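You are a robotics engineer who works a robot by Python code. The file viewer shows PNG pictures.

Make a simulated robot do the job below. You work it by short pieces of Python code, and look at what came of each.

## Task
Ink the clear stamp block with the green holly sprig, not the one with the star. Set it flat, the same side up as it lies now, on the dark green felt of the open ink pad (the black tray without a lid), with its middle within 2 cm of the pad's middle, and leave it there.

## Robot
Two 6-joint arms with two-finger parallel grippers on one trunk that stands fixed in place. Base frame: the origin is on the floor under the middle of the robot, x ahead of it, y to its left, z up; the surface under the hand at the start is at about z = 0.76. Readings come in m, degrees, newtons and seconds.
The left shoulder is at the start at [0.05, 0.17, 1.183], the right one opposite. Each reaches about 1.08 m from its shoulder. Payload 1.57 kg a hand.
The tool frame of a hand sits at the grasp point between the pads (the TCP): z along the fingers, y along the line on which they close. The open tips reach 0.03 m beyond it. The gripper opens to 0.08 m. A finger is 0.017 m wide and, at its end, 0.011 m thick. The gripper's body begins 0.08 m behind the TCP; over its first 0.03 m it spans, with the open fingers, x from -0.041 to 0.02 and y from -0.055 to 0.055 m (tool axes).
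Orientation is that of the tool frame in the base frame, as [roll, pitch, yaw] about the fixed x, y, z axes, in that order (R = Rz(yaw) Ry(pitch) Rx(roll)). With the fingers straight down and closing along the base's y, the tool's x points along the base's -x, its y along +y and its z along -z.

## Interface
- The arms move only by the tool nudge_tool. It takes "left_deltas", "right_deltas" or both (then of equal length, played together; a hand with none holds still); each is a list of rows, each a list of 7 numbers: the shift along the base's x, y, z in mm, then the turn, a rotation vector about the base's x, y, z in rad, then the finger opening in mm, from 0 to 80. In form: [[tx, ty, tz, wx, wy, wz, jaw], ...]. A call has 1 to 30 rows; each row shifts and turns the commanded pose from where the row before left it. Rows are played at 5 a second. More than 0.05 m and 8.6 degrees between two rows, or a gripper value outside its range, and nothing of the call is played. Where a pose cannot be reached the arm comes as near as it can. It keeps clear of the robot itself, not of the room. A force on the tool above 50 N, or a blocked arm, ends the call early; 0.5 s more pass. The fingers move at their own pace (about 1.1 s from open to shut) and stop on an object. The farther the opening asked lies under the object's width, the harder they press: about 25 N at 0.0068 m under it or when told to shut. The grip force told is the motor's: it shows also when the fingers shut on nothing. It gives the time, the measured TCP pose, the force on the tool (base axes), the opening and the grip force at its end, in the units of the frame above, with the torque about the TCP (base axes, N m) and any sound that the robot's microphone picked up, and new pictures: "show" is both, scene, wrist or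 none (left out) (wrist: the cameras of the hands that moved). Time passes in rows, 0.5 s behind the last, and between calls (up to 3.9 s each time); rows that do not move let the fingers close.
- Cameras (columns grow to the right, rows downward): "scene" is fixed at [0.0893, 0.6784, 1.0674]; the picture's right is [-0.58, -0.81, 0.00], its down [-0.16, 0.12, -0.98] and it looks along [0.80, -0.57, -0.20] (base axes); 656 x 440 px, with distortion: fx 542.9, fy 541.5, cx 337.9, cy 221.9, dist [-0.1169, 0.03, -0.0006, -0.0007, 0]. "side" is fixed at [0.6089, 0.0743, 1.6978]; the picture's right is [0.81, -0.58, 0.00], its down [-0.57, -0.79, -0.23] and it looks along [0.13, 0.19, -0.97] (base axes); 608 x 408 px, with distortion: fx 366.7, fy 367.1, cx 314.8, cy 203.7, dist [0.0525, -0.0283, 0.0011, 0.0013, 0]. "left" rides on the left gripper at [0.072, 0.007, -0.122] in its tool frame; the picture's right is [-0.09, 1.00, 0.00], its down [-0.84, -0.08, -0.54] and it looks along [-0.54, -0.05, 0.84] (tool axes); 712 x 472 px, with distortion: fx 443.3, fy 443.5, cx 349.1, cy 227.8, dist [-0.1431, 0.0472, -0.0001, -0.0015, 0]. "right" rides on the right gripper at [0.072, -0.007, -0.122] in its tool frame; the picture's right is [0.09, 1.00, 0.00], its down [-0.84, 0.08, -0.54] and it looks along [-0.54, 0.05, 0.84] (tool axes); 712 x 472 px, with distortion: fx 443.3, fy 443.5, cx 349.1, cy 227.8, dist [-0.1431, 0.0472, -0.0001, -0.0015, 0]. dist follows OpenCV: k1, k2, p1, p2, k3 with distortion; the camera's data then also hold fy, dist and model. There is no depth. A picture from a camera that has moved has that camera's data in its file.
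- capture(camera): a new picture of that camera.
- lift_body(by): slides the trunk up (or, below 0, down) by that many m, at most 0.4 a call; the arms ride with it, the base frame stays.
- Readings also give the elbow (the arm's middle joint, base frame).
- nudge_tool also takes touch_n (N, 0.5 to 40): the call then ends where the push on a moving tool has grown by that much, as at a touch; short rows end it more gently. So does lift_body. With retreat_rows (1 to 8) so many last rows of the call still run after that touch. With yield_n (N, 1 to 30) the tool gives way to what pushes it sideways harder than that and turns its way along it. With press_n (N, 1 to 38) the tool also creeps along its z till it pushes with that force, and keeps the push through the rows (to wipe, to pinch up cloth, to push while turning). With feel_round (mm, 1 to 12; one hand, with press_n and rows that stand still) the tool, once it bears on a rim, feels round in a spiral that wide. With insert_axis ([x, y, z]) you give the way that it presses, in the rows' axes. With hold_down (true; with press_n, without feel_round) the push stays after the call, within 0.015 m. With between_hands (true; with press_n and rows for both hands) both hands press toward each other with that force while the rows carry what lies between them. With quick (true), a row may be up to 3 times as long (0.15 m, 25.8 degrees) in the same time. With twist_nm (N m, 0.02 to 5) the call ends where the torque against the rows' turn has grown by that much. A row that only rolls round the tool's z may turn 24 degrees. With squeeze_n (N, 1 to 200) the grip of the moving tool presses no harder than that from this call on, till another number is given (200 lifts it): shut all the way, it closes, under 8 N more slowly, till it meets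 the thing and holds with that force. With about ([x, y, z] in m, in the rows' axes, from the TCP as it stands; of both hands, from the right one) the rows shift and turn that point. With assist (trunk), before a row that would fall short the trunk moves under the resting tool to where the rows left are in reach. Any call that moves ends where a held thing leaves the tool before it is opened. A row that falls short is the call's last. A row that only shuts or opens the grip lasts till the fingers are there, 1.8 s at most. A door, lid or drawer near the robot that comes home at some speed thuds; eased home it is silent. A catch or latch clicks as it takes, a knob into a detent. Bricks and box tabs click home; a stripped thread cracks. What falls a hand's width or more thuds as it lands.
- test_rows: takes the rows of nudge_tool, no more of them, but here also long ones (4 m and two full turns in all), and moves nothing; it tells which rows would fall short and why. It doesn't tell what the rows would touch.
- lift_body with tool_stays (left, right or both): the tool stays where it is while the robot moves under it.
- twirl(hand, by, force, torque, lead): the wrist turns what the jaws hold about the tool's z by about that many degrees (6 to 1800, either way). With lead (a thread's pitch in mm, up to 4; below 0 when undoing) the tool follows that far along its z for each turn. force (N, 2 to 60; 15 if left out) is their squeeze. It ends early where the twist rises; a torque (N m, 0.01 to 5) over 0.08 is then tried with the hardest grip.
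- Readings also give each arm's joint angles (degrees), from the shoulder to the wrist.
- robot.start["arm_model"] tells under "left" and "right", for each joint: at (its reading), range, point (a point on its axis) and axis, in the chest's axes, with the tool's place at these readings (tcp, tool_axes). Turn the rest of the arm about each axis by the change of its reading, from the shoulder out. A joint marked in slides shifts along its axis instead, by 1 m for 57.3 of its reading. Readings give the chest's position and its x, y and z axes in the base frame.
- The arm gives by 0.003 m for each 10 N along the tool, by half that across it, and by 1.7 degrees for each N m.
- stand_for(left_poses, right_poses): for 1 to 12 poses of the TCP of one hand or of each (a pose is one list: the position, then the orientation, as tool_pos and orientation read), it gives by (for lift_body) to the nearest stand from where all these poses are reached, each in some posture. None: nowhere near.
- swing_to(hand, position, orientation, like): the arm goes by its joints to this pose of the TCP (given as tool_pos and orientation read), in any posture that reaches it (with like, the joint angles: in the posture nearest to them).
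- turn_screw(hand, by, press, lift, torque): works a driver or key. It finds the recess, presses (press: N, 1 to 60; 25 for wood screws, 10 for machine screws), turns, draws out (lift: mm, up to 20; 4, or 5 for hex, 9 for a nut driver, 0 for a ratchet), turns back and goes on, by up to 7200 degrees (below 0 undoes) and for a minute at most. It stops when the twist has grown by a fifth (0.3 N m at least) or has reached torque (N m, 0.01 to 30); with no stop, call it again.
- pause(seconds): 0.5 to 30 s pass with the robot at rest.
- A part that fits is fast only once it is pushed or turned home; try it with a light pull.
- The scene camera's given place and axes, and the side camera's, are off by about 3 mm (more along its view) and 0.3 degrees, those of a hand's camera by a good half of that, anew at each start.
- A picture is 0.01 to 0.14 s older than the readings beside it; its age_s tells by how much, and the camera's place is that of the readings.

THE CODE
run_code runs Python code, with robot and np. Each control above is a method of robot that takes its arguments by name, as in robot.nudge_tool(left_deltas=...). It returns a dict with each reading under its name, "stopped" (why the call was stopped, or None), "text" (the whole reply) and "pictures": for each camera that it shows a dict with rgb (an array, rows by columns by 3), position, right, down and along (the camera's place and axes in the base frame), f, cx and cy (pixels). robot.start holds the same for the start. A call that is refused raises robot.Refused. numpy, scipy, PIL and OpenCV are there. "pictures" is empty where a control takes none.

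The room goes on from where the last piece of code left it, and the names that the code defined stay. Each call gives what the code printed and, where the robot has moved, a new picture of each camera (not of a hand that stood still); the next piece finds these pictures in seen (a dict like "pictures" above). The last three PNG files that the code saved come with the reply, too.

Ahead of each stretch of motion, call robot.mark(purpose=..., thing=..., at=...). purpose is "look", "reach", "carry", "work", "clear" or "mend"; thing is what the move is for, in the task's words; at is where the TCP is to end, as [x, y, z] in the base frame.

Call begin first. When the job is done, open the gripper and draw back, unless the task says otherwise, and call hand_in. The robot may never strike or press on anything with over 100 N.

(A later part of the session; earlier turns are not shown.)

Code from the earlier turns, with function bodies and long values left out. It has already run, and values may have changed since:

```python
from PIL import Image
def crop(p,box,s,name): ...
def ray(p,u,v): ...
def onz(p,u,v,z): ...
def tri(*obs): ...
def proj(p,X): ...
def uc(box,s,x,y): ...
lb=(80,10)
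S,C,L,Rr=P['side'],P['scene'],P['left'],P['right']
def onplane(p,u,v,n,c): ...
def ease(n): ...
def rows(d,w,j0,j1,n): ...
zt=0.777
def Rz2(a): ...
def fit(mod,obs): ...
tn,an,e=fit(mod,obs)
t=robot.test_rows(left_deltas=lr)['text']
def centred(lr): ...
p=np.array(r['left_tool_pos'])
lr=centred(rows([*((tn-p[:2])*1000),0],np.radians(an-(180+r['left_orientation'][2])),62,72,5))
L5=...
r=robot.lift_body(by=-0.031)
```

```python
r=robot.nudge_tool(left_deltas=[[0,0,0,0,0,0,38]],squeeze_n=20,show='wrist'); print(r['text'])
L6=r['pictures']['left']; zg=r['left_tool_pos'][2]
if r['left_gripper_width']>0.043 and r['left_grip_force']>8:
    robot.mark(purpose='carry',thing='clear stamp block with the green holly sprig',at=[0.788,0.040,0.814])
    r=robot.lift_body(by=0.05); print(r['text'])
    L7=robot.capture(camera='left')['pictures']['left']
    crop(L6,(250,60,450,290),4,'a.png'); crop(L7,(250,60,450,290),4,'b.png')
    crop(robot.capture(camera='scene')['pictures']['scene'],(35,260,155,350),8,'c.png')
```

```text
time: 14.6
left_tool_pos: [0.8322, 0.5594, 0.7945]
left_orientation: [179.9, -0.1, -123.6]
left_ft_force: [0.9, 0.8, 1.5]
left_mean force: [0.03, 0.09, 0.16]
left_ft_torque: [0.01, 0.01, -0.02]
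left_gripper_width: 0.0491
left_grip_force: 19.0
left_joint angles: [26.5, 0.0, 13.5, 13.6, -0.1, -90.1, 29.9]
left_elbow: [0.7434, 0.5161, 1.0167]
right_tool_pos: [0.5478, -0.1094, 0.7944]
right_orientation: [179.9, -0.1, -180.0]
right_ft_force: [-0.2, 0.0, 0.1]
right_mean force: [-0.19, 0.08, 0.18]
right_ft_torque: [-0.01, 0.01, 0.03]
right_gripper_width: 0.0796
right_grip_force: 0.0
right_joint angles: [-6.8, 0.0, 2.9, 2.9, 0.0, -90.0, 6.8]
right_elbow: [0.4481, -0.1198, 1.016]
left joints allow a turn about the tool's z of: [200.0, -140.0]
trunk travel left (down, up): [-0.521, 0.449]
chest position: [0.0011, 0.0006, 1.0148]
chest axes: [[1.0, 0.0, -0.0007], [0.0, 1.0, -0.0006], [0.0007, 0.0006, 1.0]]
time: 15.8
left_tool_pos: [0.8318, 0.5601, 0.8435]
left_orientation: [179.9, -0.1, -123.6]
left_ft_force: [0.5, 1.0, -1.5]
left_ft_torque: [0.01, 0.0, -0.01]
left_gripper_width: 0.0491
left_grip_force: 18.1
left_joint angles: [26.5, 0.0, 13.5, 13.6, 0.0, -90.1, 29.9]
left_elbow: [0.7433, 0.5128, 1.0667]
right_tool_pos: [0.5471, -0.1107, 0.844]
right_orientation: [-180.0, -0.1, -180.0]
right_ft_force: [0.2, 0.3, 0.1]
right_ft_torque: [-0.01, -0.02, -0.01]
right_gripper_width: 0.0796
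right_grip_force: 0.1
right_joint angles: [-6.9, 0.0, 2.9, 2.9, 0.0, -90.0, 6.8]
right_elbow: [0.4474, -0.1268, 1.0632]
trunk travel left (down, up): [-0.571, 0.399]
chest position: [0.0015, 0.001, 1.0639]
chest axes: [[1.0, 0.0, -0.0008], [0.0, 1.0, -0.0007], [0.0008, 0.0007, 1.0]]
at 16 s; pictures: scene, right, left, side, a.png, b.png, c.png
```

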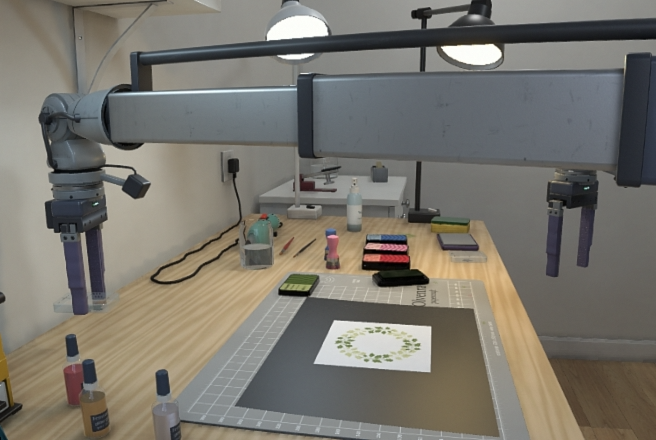

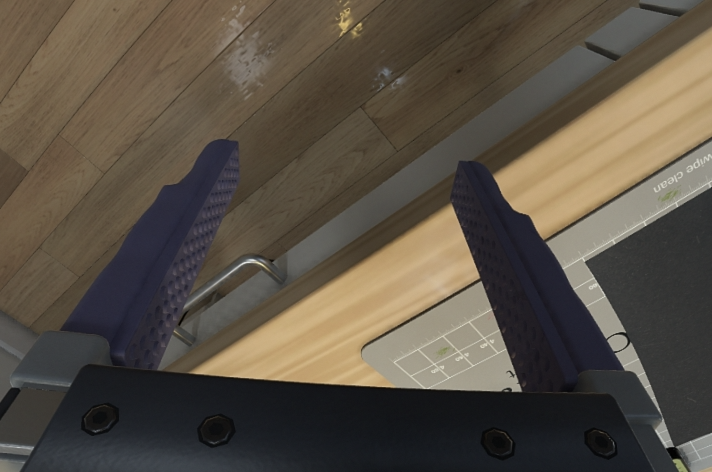

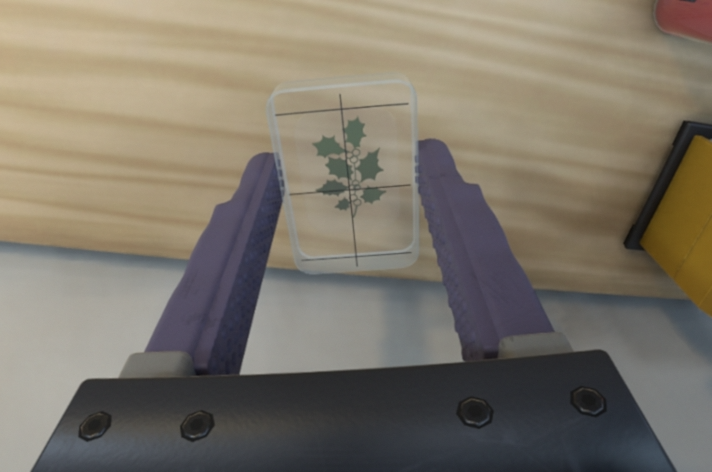

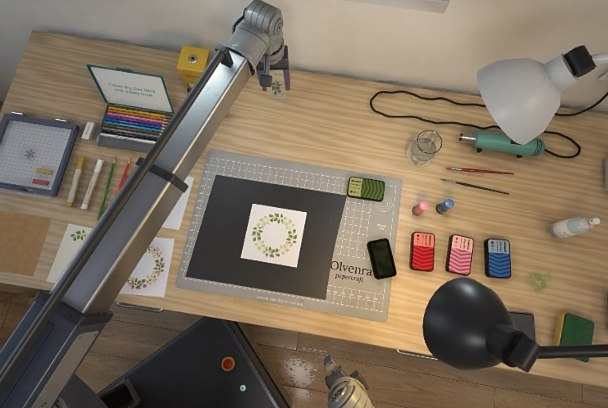

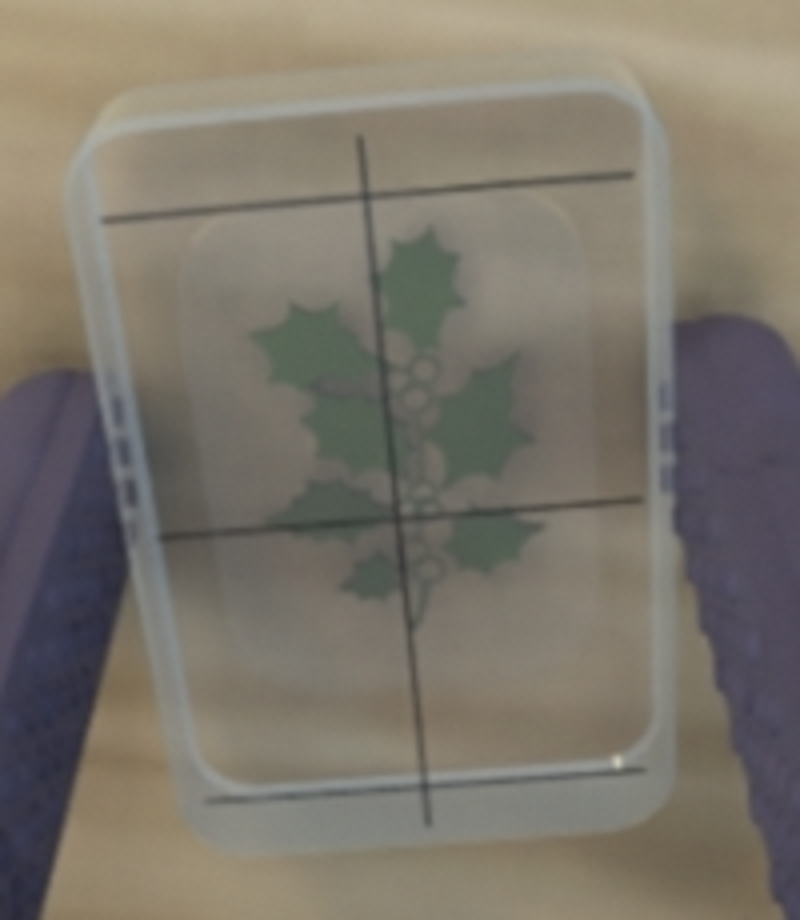

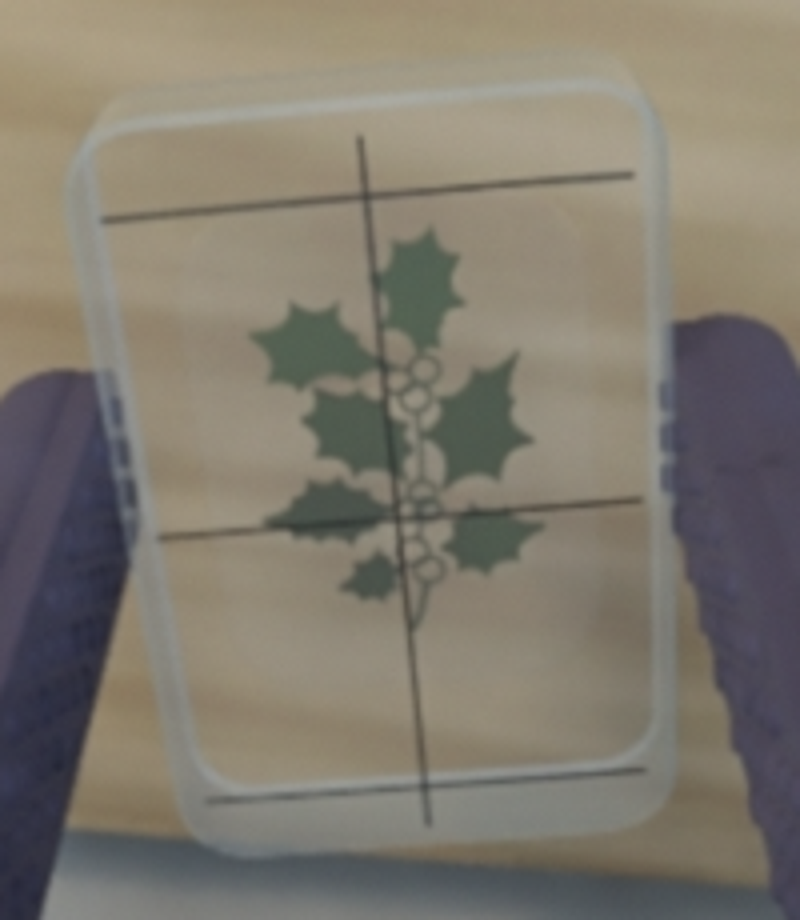

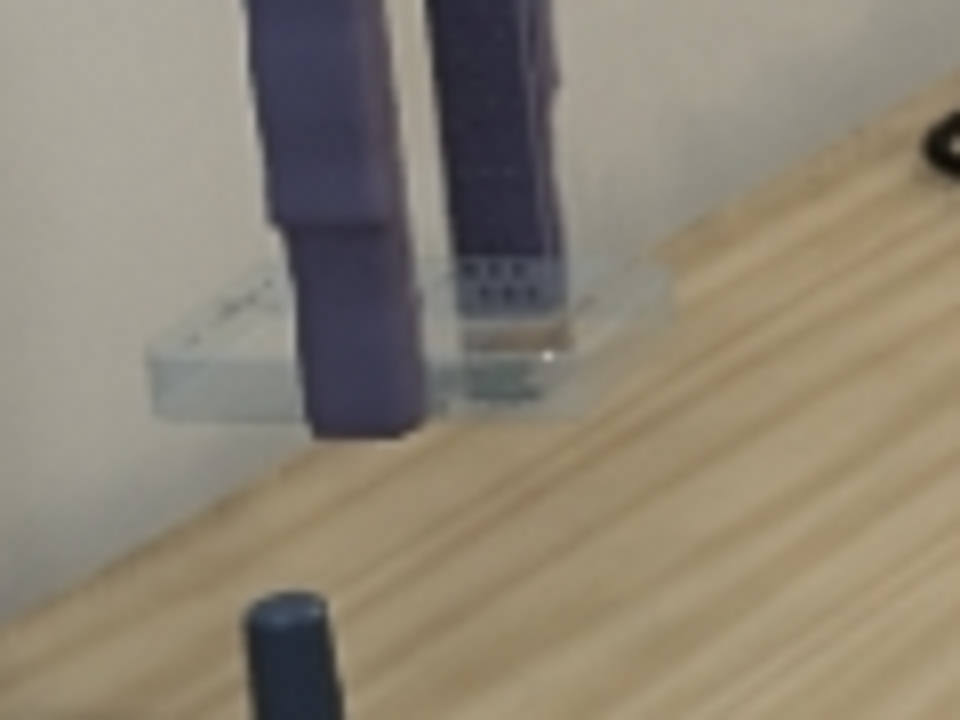

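```python
p=np.array(r['left_tool_pos'])
Mh=onz(L7,*uc((250,60),4,401,517),zt+p[2]-zg); off=(Mh-p)[:2]; print('offset',off)
A,B=[onz(L7,*uc((250,60),4,*q),zt+p[2]-zg) for q in [(359,135),(429,828)]]
ab=np.degrees(np.arctan2(*(B-A)[1::-1])); print(ab)
pad=np.array([0.788,0.0396]); da=np.radians(65.7-ab)
tg=pad-Rz2(da)@off; print(tg)
print('pad pixels changed',np.abs(seen['side']['rgb'][232:285,360:402].astype(float)-S['rgb'][232:285,360:402]).mean())
base=rows([*((tg-p[:2])*1000),0],da,38,38,18)
for n in (3,9,18): lr=centred(base[:n])
print(lr[0])
```

```text
offset [0.0004 0.002 ]
56.27264889109575
[0.788  0.0376]
pad pixels changed 2.746031746031746
band [-2.0, -1.5, -1.0, -0.5, 0.0, 0.5, 1.0, 1.5, 2.0]
band [-1.0, -0.5, 0.0, 0.5, 1.0, 1.5, 2.0]
band [-1.0, -0.5]
[-0.39091183324713297, -4.659038240262496, -0.75, 0.0, 0.0, 0.0014670768969101034, 38.0]
at 16 s; pictures: scene, side
```

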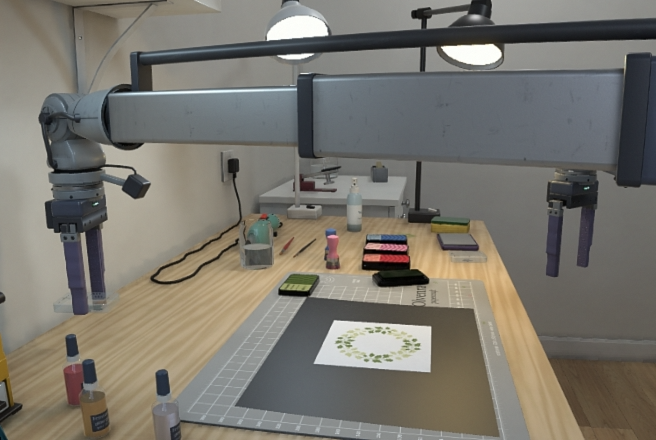

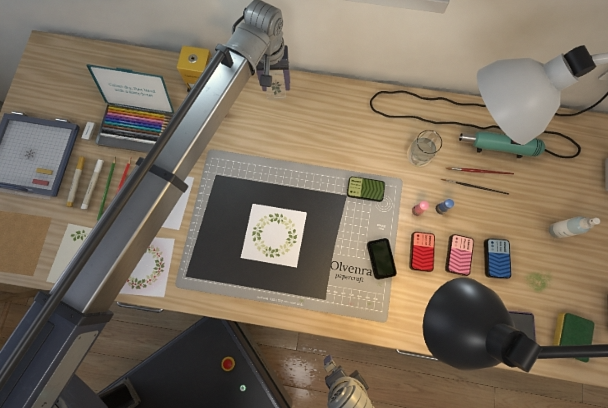

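```python
for n in (18,26):
  for ramp in (-2,-1,0,1,2):
    out=[]
    for dz in np.arange(-2,2.1,0.5):
        q=rows([*((tg-p[:2])*1000),ramp],da,38,38,n); q[0][2]+=float(dz)
        t=robot.test_rows(left_deltas=q)['text']
        out.append('ok' if 'short' not in t else t.split('row ')[1].split('(')[0].strip()[:8])
    print(n,ramp,out)
print(robot.test_rows(left_deltas=base)['text'])
```

```text
18 -2 ['5', '5', '5', '9, 14', 'ok', 'ok', 'ok', 'ok', '16']
18 -1 ['5, 14', '5, 14', '5, 14', 'ok', 'ok', 'ok', '16', '14', '14']
18 0 ['5, 14', '5, 14', 'ok', 'ok', '16', '14', '14', '14', '13']
18 1 ['5, 13', '5, 13', '16', '14', '14', '14', '13', '13', '12, 16']
18 2 ['5, 12, 1', '14', '14', '14', '13', '13', '12, 16', '12, 16', '2, 14']
26 -2 ['5, 16, 2', '5, 16, 2', 'ok', 'ok', 'ok', 'ok', '16, 20', '16, 20', '14']
26 -1 ['5, 16', 'ok', 'ok', 'ok', 'ok', '16', '16', '14', '14']
26 0 ['5, 14', 'ok', 'ok', '16', '16', '14', '14', '14', '13']
26 1 ['5, 14', 'ok', '16', '16', '14', '14', '14', '13, 16', '13, 16']
26 2 ['5, 13, 1', '16', '16', '14', '14', '14', '13, 16', '13, 16', '12, 16']
left hand would fall short: row 16 (row 16: the arm can't take that pose from this posture; short by 0.01 m and 0.0 degrees; another posture of the arm reaches the last pose; with assist the robot looks for a place from which the rows are in reach)
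at 16 s; pictures: scene, side
```

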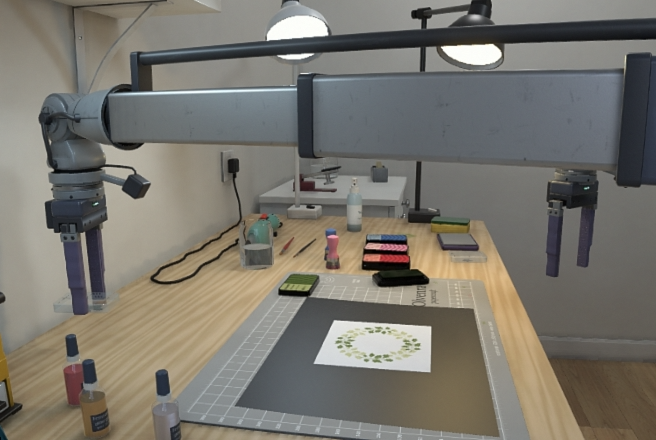

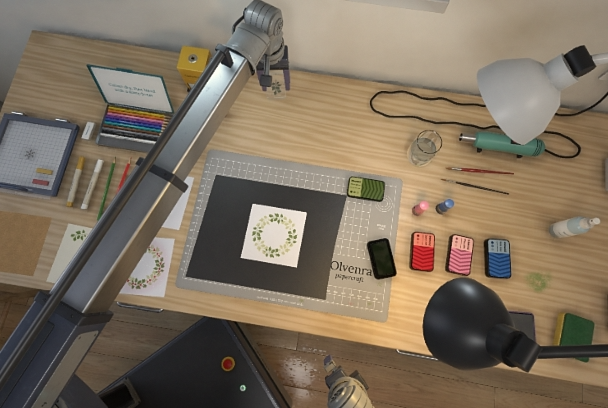

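```python
best=None
for ramp in (-1.5,-2,-2.5,-3,-4):
    ok=[]
    for dz in np.arange(-1.5,3.1,0.25):
        q=rows([*((tg-p[:2])*1000),ramp],da,38,38,20); q[0][2]+=float(dz)
        if 'short' not in robot.test_rows(left_deltas=q)['text']: ok.append(float(dz))
    print(ramp,ok)
    if ok and (best is None or len(ok)>best[0]): best=(len(ok),ramp,float(np.median(ok)))
q=rows([*((tg-p[:2])*1000),best[1]],da,38,38,20); q[0][2]+=best[2]
robot.mark(purpose='carry',thing='clear stamp block with the green holly sprig',at=[float(tg[0]),float(tg[1]),0.814])
r=robot.nudge_tool(left_deltas=q,show='both'); print(r['text'])
L8=r['pictures']['left']; C8=r['pictures']['scene']
crop(L8,(230,20,470,290),4,'a.png'); crop(C8,(350,215,450,300),9,'b.png')
```

```text
-1.5 [-0.75, -0.5, -0.25, 0.0, 0.25, 0.5, 0.75]
-2 [-0.5, -0.25, 0.0, 0.25, 0.5, 0.75]
-2.5 [-0.25, 0.0, 0.25, 0.5, 0.75, 1.0, 1.25, 1.5, 1.75]
-3 [0.0, 0.25, 0.5, 0.75, 1.0, 1.25, 1.5, 1.75, 2.0]
-4 [0.75, 1.0, 1.25, 1.5, 1.75, 2.0, 2.25]
time: 17.5
left_tool_pos: [0.8194, 0.4316, 0.8445]
left_orientation: [179.8, -0.1, -121.5]
left_ft_force: [-0.8, -1.1, -0.6]
left_ft_torque: [0.03, -0.01, -0.02]
left_gripper_width: 0.0491
left_grip_force: 18.0
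left_joint angles: [18.8, 0.0, 11.8, 11.9, -0.1, -90.2, 39.9]
left_elbow: [0.7272, 0.3982, 1.0677]
left hand out of reach, approached as far as the arm can: row 7 (row 7: the arm can't take that pose from this posture; short by 0.023 m and 0.0 degrees)
right_tool_pos: [0.547, -0.1108, 0.8441]
right_orientation: [179.9, -0.1, -179.9]
right_ft_force: [0.5, -0.2, 0.1]
right_ft_torque: [-0.02, 0.0, -0.02]
right_gripper_width: 0.0796
right_grip_force: 0.0
right_joint angles: [-6.9, 0.0, 2.9, 2.9, 0.0, -90.0, 6.8]
right_elbow: [0.4474, -0.1268, 1.0632]
left joints allow a turn about the tool's z of: [210.0, -130.0]
trunk travel left (down, up): [-0.571, 0.399]
chest position: [0.0014, 0.0007, 1.064]
chest axes: [[1.0, 0.0002, -0.0007], [-0.0002, 1.0, -0.0004], [0.0007, 0.0004, 1.0]]
at 18 s; pictures: scene, left, side, a.png, b.png
```

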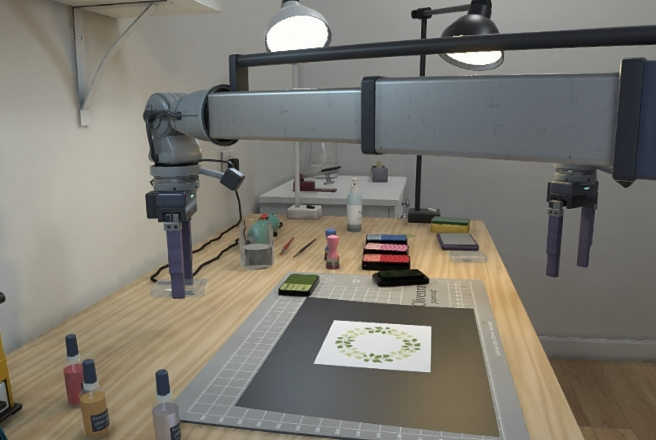

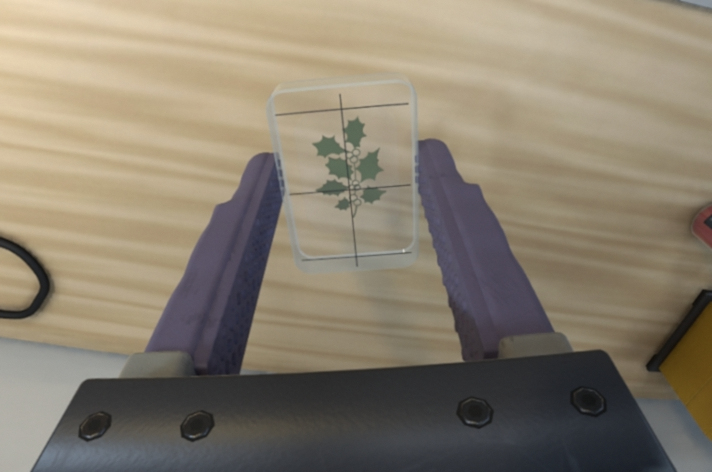

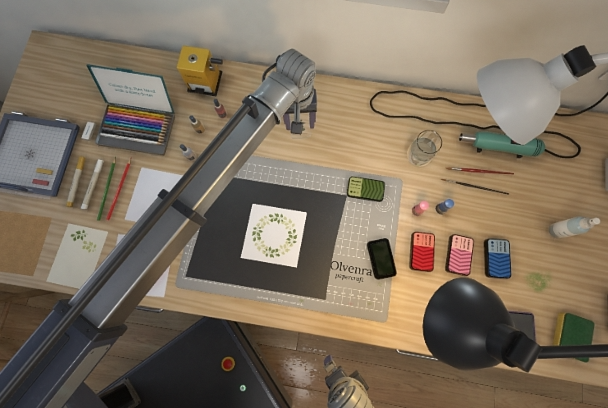

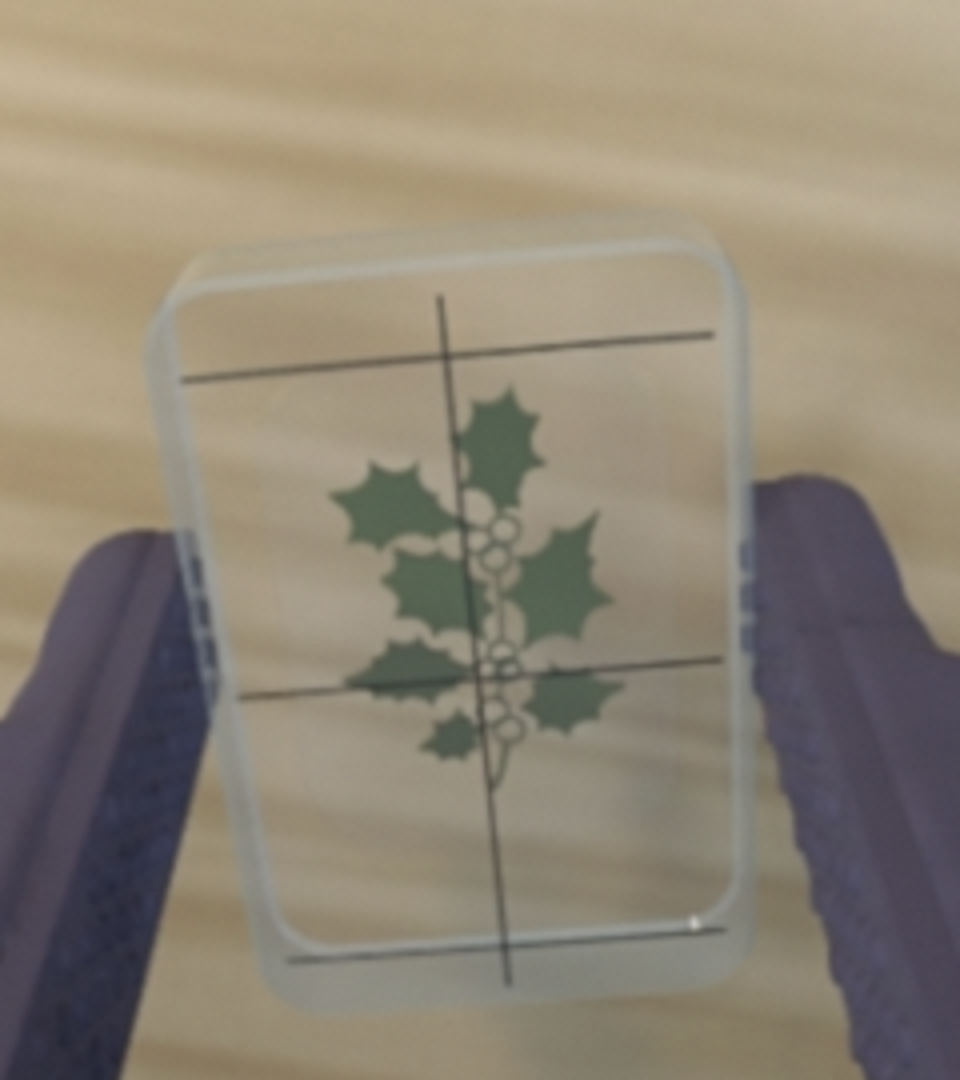

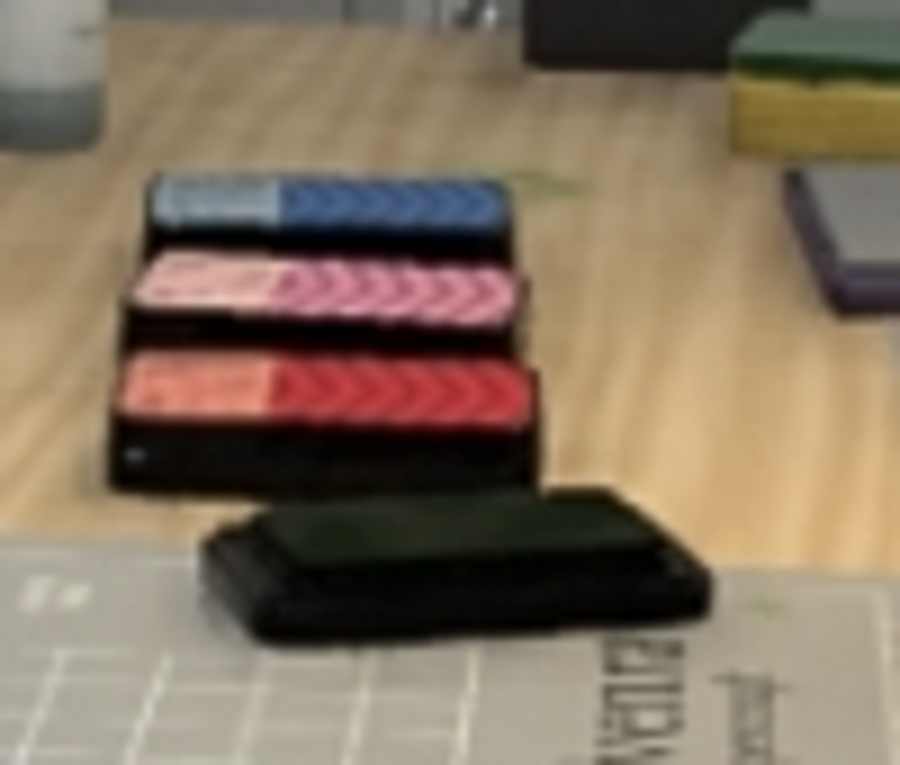

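```python
print('pink brush',tri((C,332,237),(S,424,205)))
robot.mark(purpose='carry',thing='clear stamp block with the green holly sprig',at=[float(tg[0]),float(tg[1]),0.814])
try:
    r=robot.swing_to(hand='left',position=[float(tg[0]),float(tg[1]),0.844],orientation=[180,0,-114.2],like=[-10.2,0,10.0,10.1,0,-90,76.0]); print(r['text'])
    L8=robot.capture(camera='left')['pictures']['left']; C8=robot.capture(camera='scene')['pictures']['scene']
    crop(L8,(230,20,470,290),4,'a.png'); crop(C8,(350,215,450,300),9,'b.png')
except robot.Refused as e: print('refused',e)
```

```text
pink brush (array([0.9408, 0.0833, 0.8276]), [0.0009600369091602904, 0.0009600369091602762])
time: 20.0
left_tool_pos: [0.7887, 0.0374, 0.8438]
left_orientation: [180.0, -0.2, -114.2]
left_ft_force: [-0.2, -0.1, -1.4]
left_ft_torque: [0.03, 0.0, 0.0]
left_gripper_width: 0.0491
left_grip_force: 18.5
left_joint angles: [-10.2, 0.0, 9.9, 10.1, 0.1, -90.0, 76.0]
left_elbow: [0.689, 0.0549, 1.0667]
right_tool_pos: [0.5483, -0.1108, 0.8441]
right_orientation: [179.9, -0.1, -180.0]
right_ft_force: [0.1, 0.0, -0.3]
right_ft_torque: [0.0, -0.02, -0.01]
right_gripper_width: 0.0796
right_grip_force: 0.0
right_joint angles: [-6.9, 0.0, 2.9, 2.9, 0.0, -90.0, 6.8]
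right_elbow: [0.4474, -0.1268, 1.0632]
trunk travel left (down, up): [-0.571, 0.399]
chest position: [0.0005, 0.0002, 1.0652]
chest axes: [[1.0, -0.0001, -0.0006], [0.0001, 1.0, 0.0001], [0.0006, -0.0001, 1.0]]
at 20 s; pictures: scene, left, side, a.png, b.png
```

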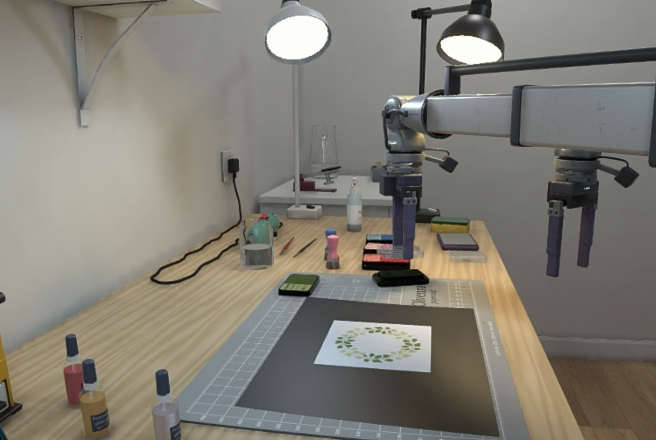

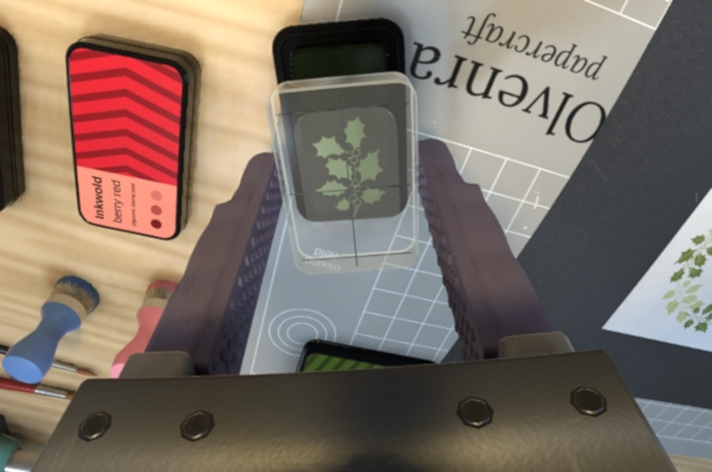

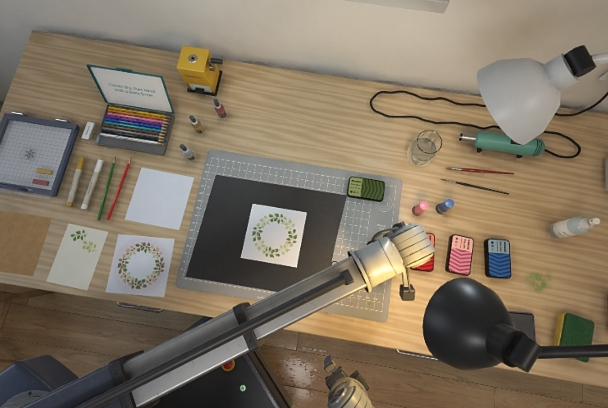

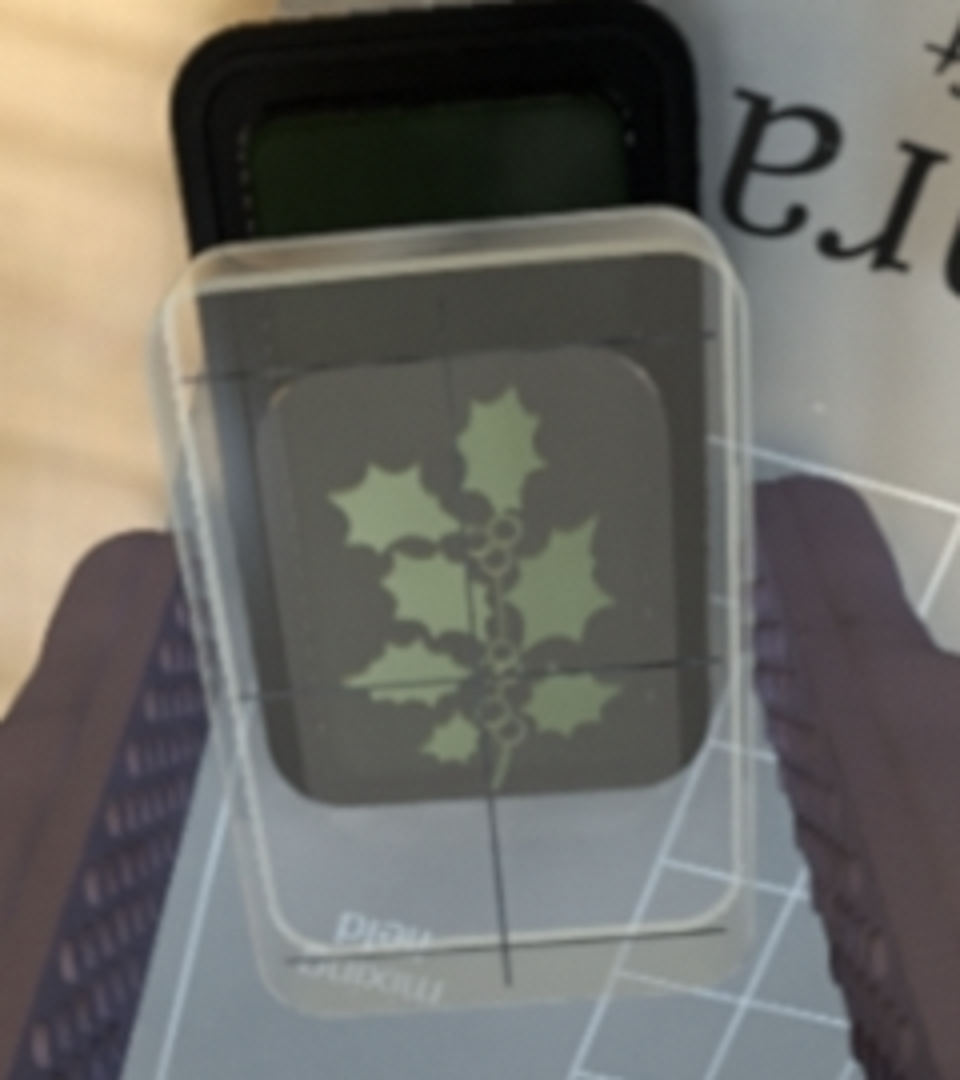

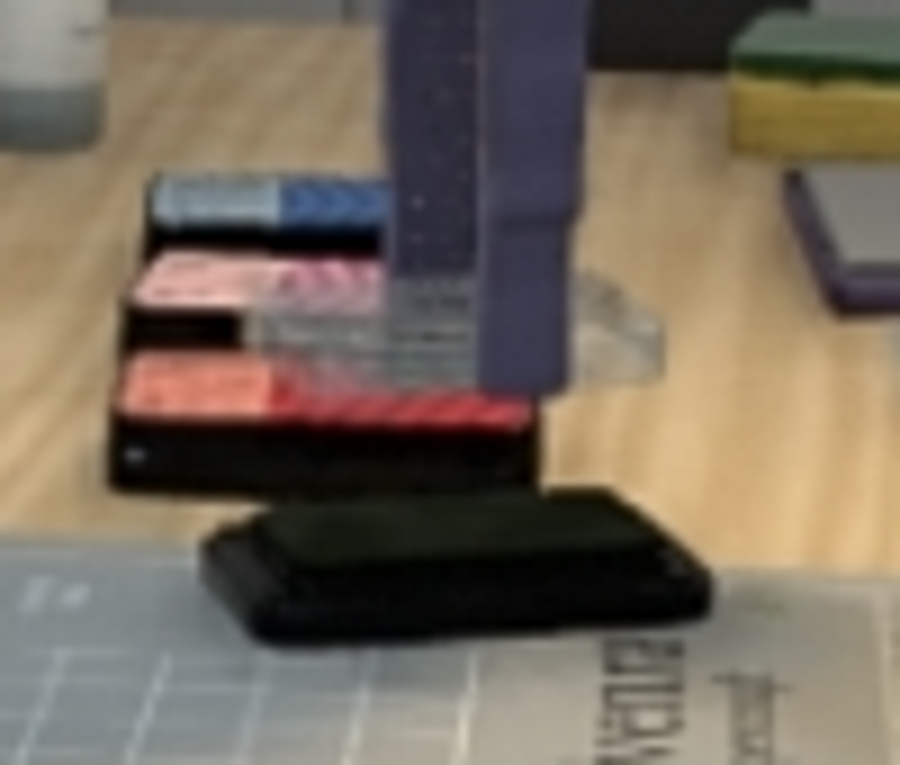

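```python
b8=(230,20)
print(tri((L8,*uc(b8,4,248,122)),(L,*uc(lb,5,130,432))),tri((L8,*uc(b8,4,624,92)),(L,*uc(lb,5,155,172))))
F=np.array([onz(L8,*uc(b8,4,*q),0.780) for q in [(248,122),(624,92),(655,768),(318,785)]]); print(F,F.mean(0))
p=np.array(r['left_tool_pos'])
Mh=onz(L8,*uc(b8,4,481,677),zt+p[2]-zg); print(Mh)
if np.linalg.norm((Mh-F.mean(0))[:2])<0.005:
    r=robot.lift_body(by=-0.037,touch_n=3); print(r['text'])
    L9=robot.capture(camera='left')['pictures']['left']; C9=robot.capture(camera='scene')['pictures']['scene']
    crop(L9,(230,20,470,290),4,'a.png'); crop(C9,(350,215,450,300),9,'b.png')
```

```text
(array([ 0.7901, -0.0071,  0.7752]), [6.168988229730518e-06, 6.1689882298180645e-06]) (array([0.755 , 0.0095, 0.7753]), [0.0003800644108561175, 0.0003800644108562839])
[[ 0.7891 -0.0075  0.78  ]
 [ 0.7546  0.0086  0.78  ]
 [ 0.7874  0.0809  0.78  ]
 [ 0.8246  0.0628  0.78  ]] [0.7889 0.0362 0.78  ]
[0.788  0.0384 0.8263]
time: 22.7
left_tool_pos: [0.7884, 0.0377, 0.814]
left_orientation: [180.0, -0.2, -114.2]
left_ft_force: [0.4, 0.2, 3.2]
left_ft_torque: [-0.04, 0.0, 0.01]
left_gripper_width: 0.0491
left_grip_force: 18.5
left_joint angles: [-10.1, 0.0, 10.0, 10.1, 0.1, -90.0, 75.9]
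left_elbow: [0.6916, 0.0564, 1.0349]
right_tool_pos: [0.5492, -0.1097, 0.8135]
right_orientation: [179.9, -0.1, -180.0]
right_ft_force: [0.1, -0.6, 0.5]
right_ft_torque: [0.02, -0.02, -0.02]
right_gripper_width: 0.0796
right_grip_force: 0.0
right_joint angles: [-6.9, 0.0, 2.9, 2.9, 0.0, -90.0, 6.9]
right_elbow: [0.4488, -0.12, 1.0341]
trunk travel left (down, up): [-0.539, 0.431]
chest position: [0.0002, -0.0, 1.0353]
chest axes: [[1.0, 0.0, -0.0003], [0.0, 1.0, 0.0001], [0.0003, -0.0001, 1.0]]
stopped: the force on the tool changed by as much as was asked; the commanded pose is now the measured one
at 23 s; pictures: scene, right, left, side, a.png, b.png
```

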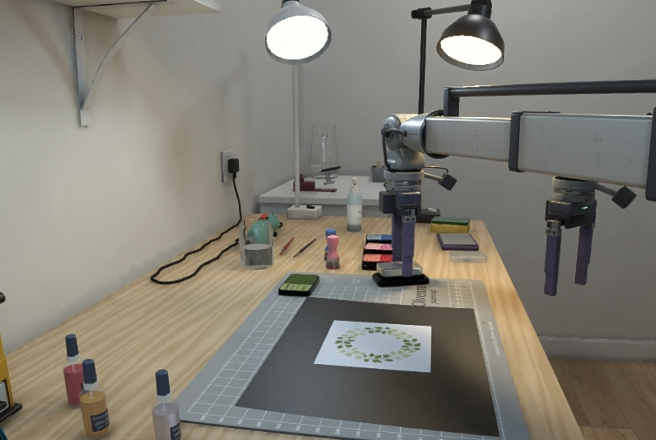

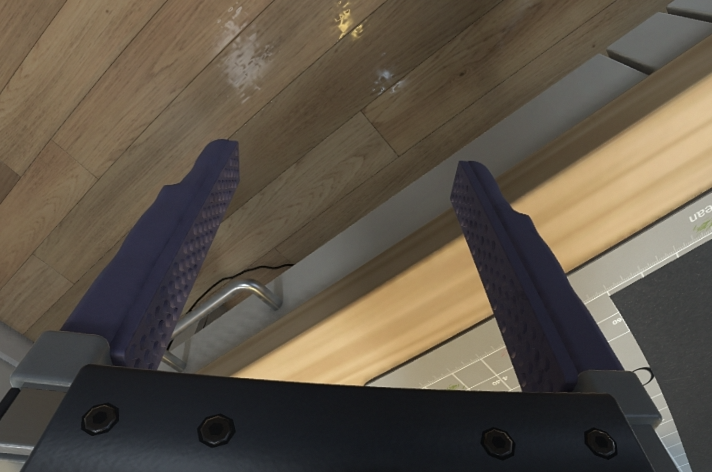

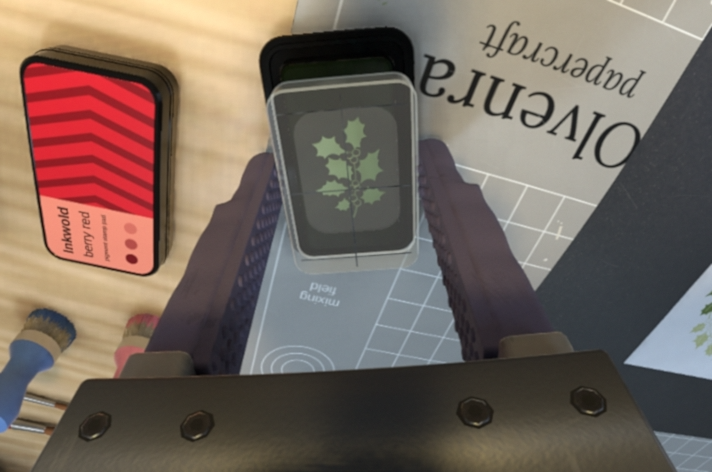

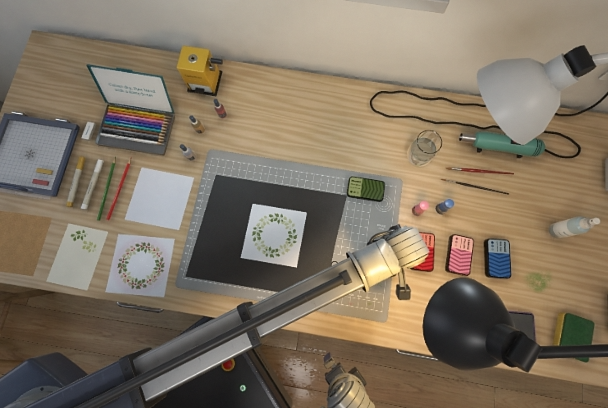

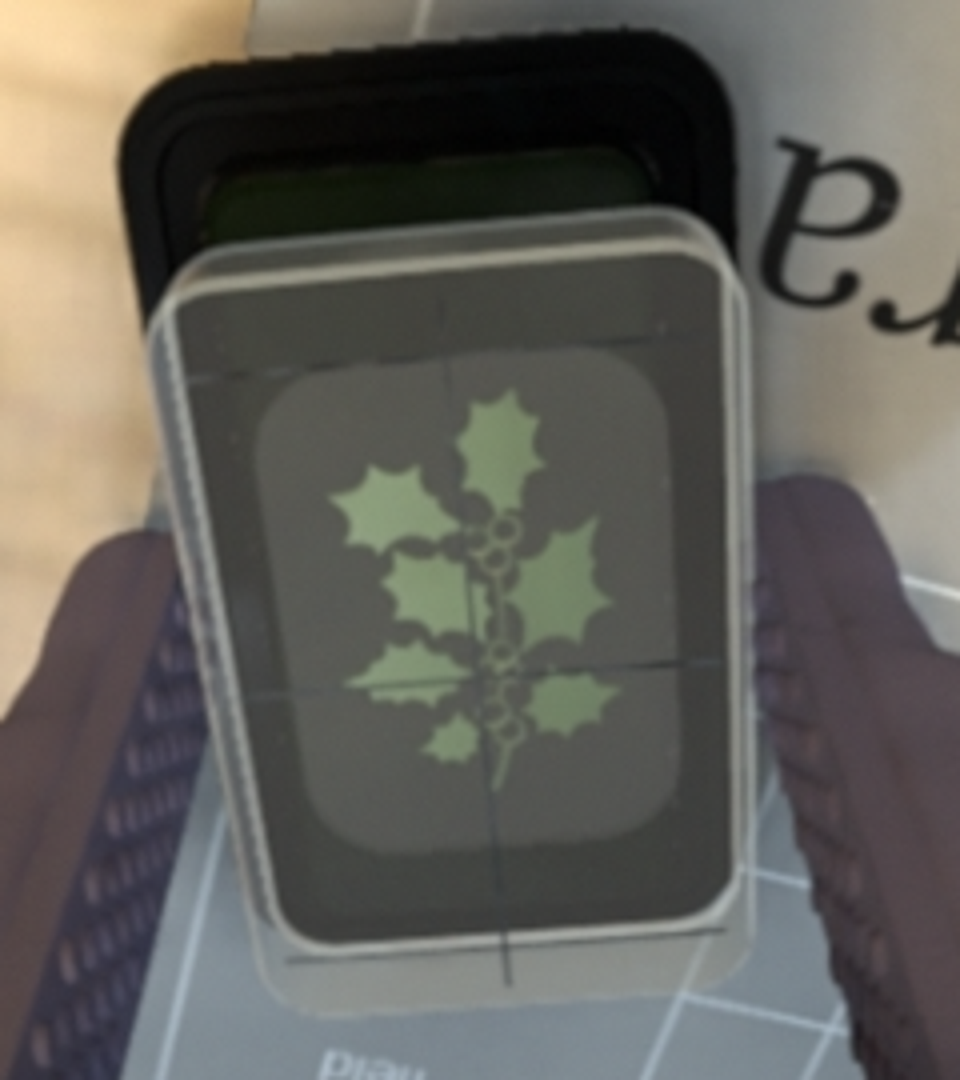

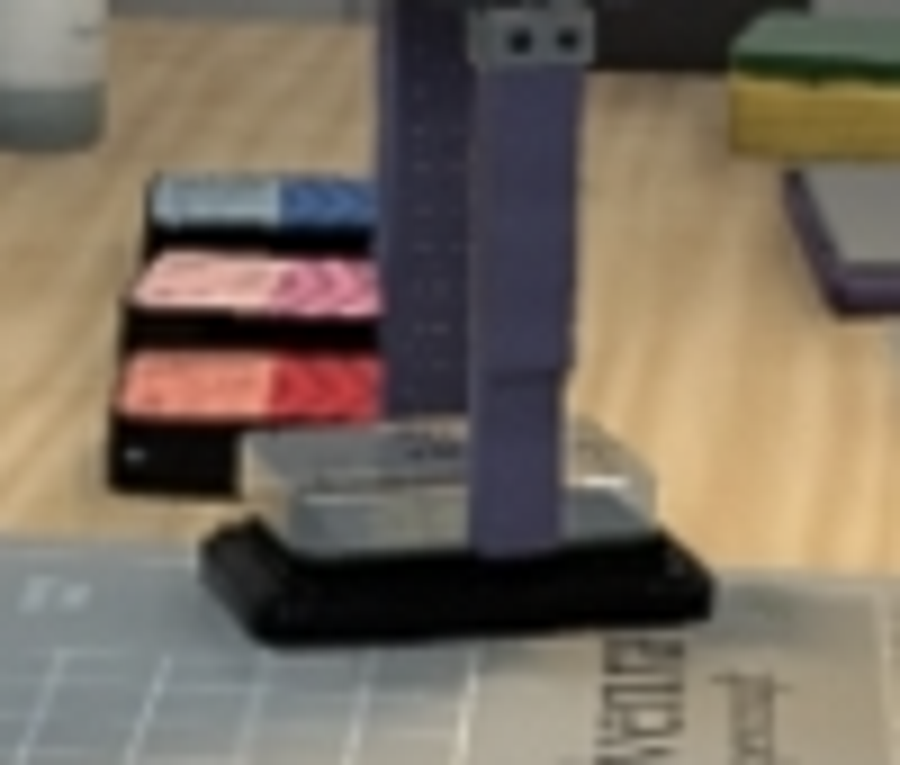

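```python
robot.mark(purpose='clear',thing='clear stamp block with the green holly sprig',at=[0.7884,0.0377,0.889])
r=robot.nudge_tool(left_deltas=[[0,0,0,0,0,0,72]]); print(r['left_gripper_width'],r['left_tool_pos'],r['left_ft_force'],r['stopped'])
if r['left_gripper_width']>0.062:
    r=robot.lift_body(by=0.075); print(r['text'])
LA=robot.capture(camera='left')['pictures']['left']; CA=robot.capture(camera='scene')['pictures']['scene']
im=Image.fromarray((255*(LA['rgb']/255.)**0.6).astype('uint8')).crop((260,0,430,210)); im.resize((850,1050),Image.BICUBIC).save('a.png')
crop(CA,(350,215,450,300),9,'b.png')
```

```text
0.0722 [0.7869, 0.0385, 0.8129] [-0.1, 0.2, -0.3] None
time: 25.1
left_tool_pos: [0.7888, 0.038, 0.8882]
left_orientation: [180.0, -0.2, -114.2]
left_ft_force: [-0.5, -0.2, -0.6]
left_ft_torque: [-0.01, 0.0, -0.02]
left_gripper_width: 0.0722
left_grip_force: 0.1
left_joint angles: [-10.1, 0.0, 9.9, 10.1, 0.1, -90.0, 76.0]
left_elbow: [0.6915, 0.0541, 1.11]
right_tool_pos: [0.5473, -0.1108, 0.8892]
right_orientation: [179.9, -0.1, -179.9]
right_ft_force: [-0.1, -0.9, -0.4]
right_ft_torque: [0.01, 0.01, -0.01]
right_gripper_width: 0.0796
right_grip_force: 0.0
right_joint angles: [-6.9, 0.0, 2.9, 2.9, 0.0, -90.0, 6.9]
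right_elbow: [0.4479, -0.1239, 1.1095]
trunk travel left (down, up): [-0.614, 0.356]
chest position: [0.0004, 0.0009, 1.1087]
chest axes: [[1.0, 0.0, -0.0007], [0.0, 1.0, 0.0001], [0.0007, -0.0001, 1.0]]
at 25 s; pictures: scene, right, left, side, a.png, b.png
```

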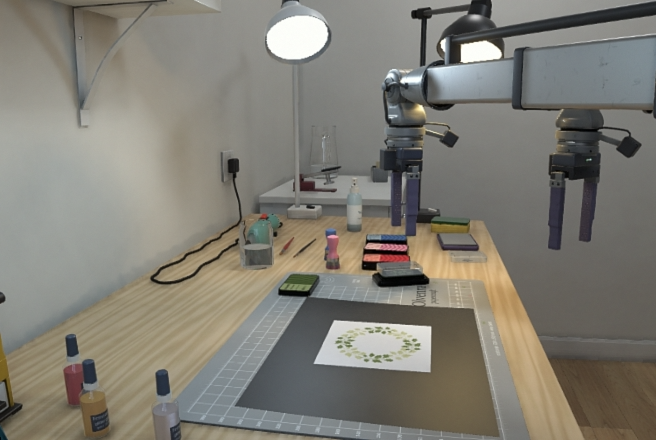

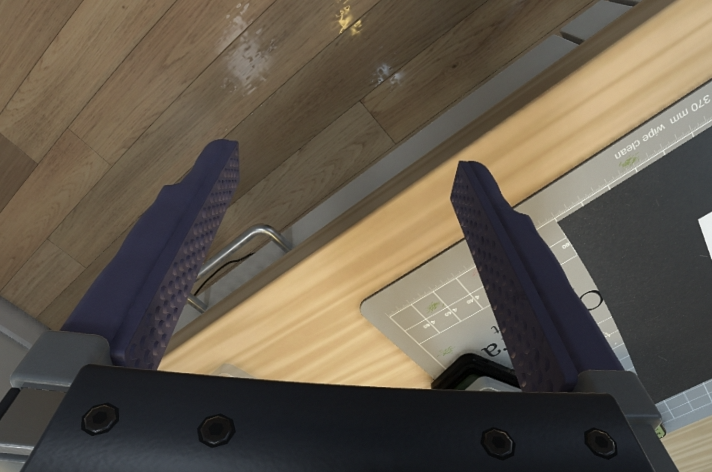

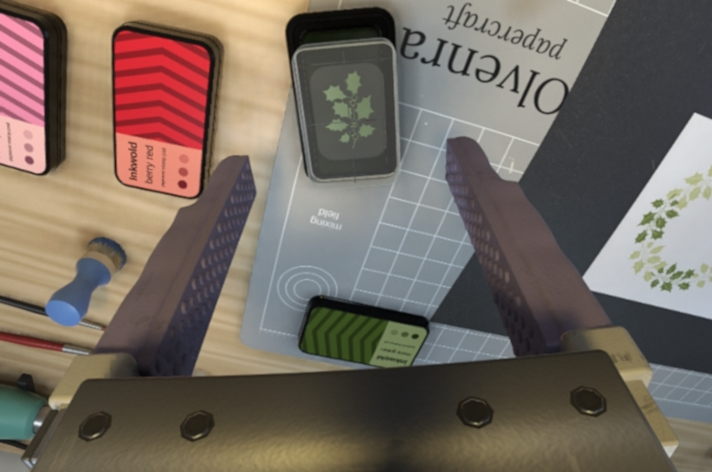

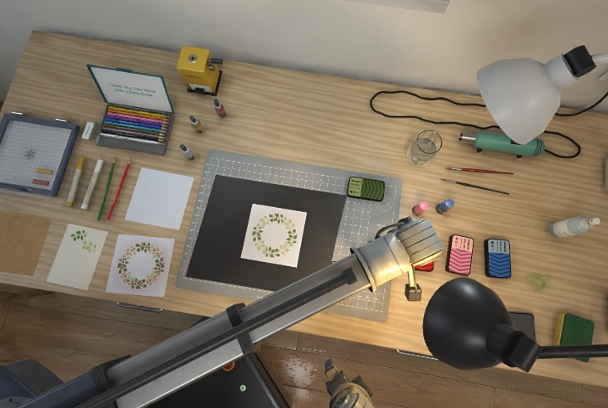

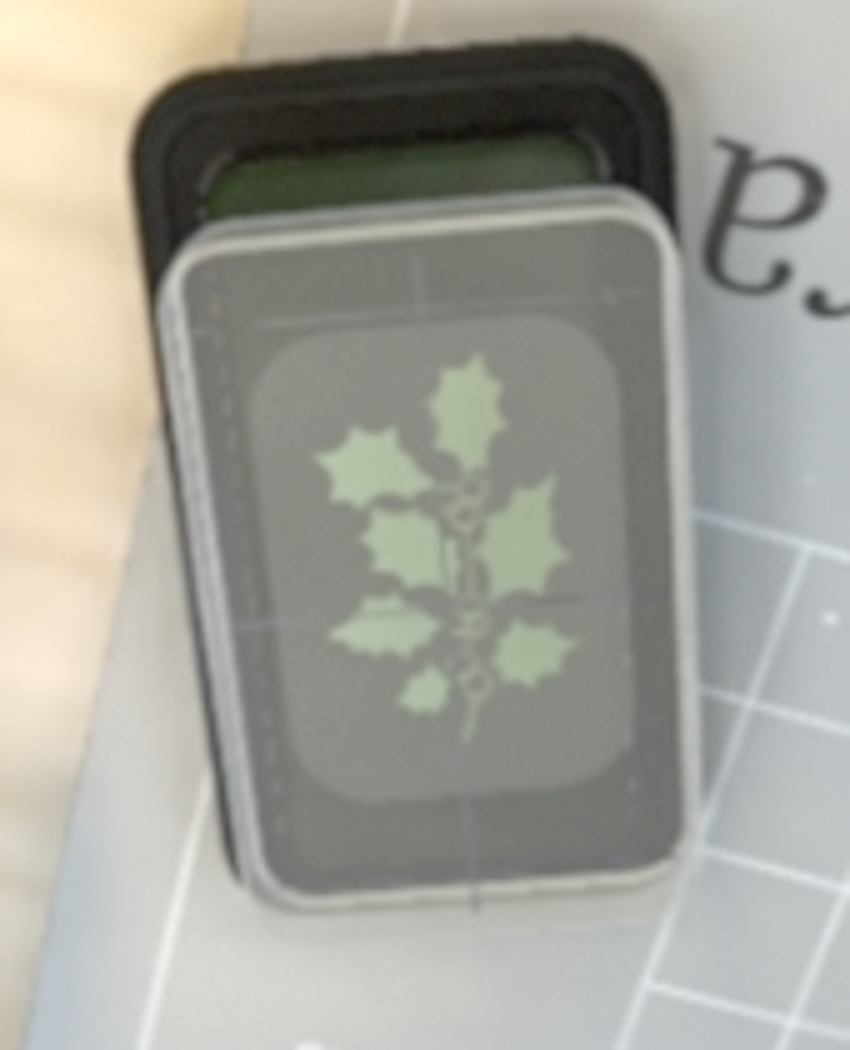

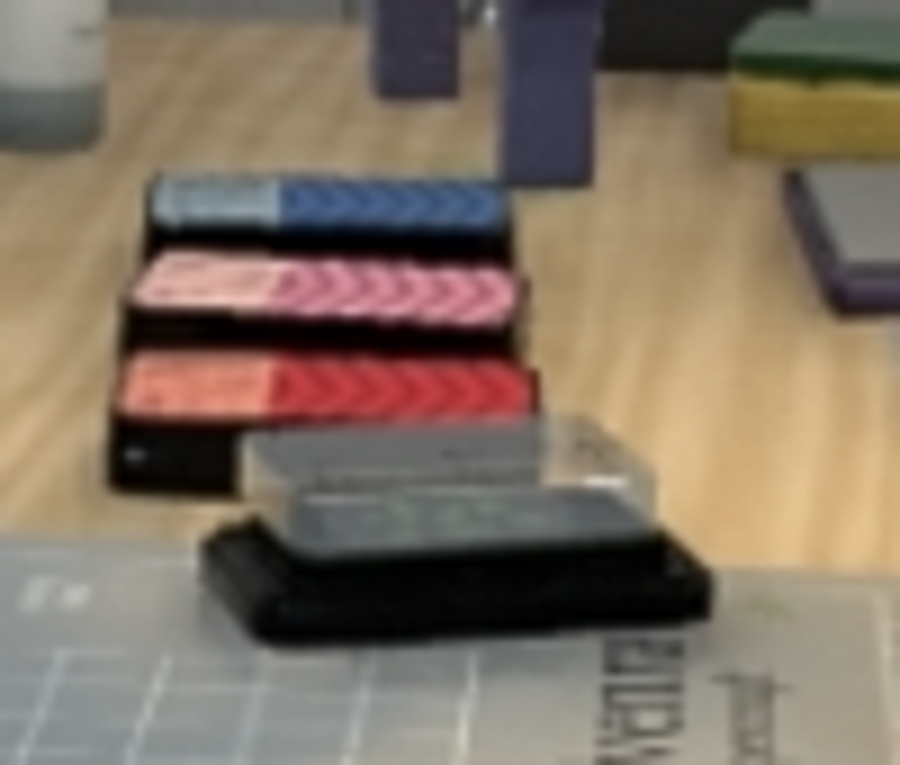

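```python
bA=(260,0)
Mf=onz(LA,*uc(bA,5,450,612),0.7955)
Ff=np.array([onz(LA,*uc(bA,5,*q),0.781) for q in [(203,165),(595,133),(625,860),(290,878)]]).mean(0)
print(Mf,Ff,np.linalg.norm((Mf-Ff)[:2]),np.linalg.norm(Mf[:2]-pad))
```

```text
[0.7885 0.0405 0.7955] [0.7886 0.0364 0.781 ] 0.004094107697679982 0.0010218677412243238
at 25 s; pictures: none, as the robot has not moved
```

Request:
hand_in()

```text
Handed in.
```

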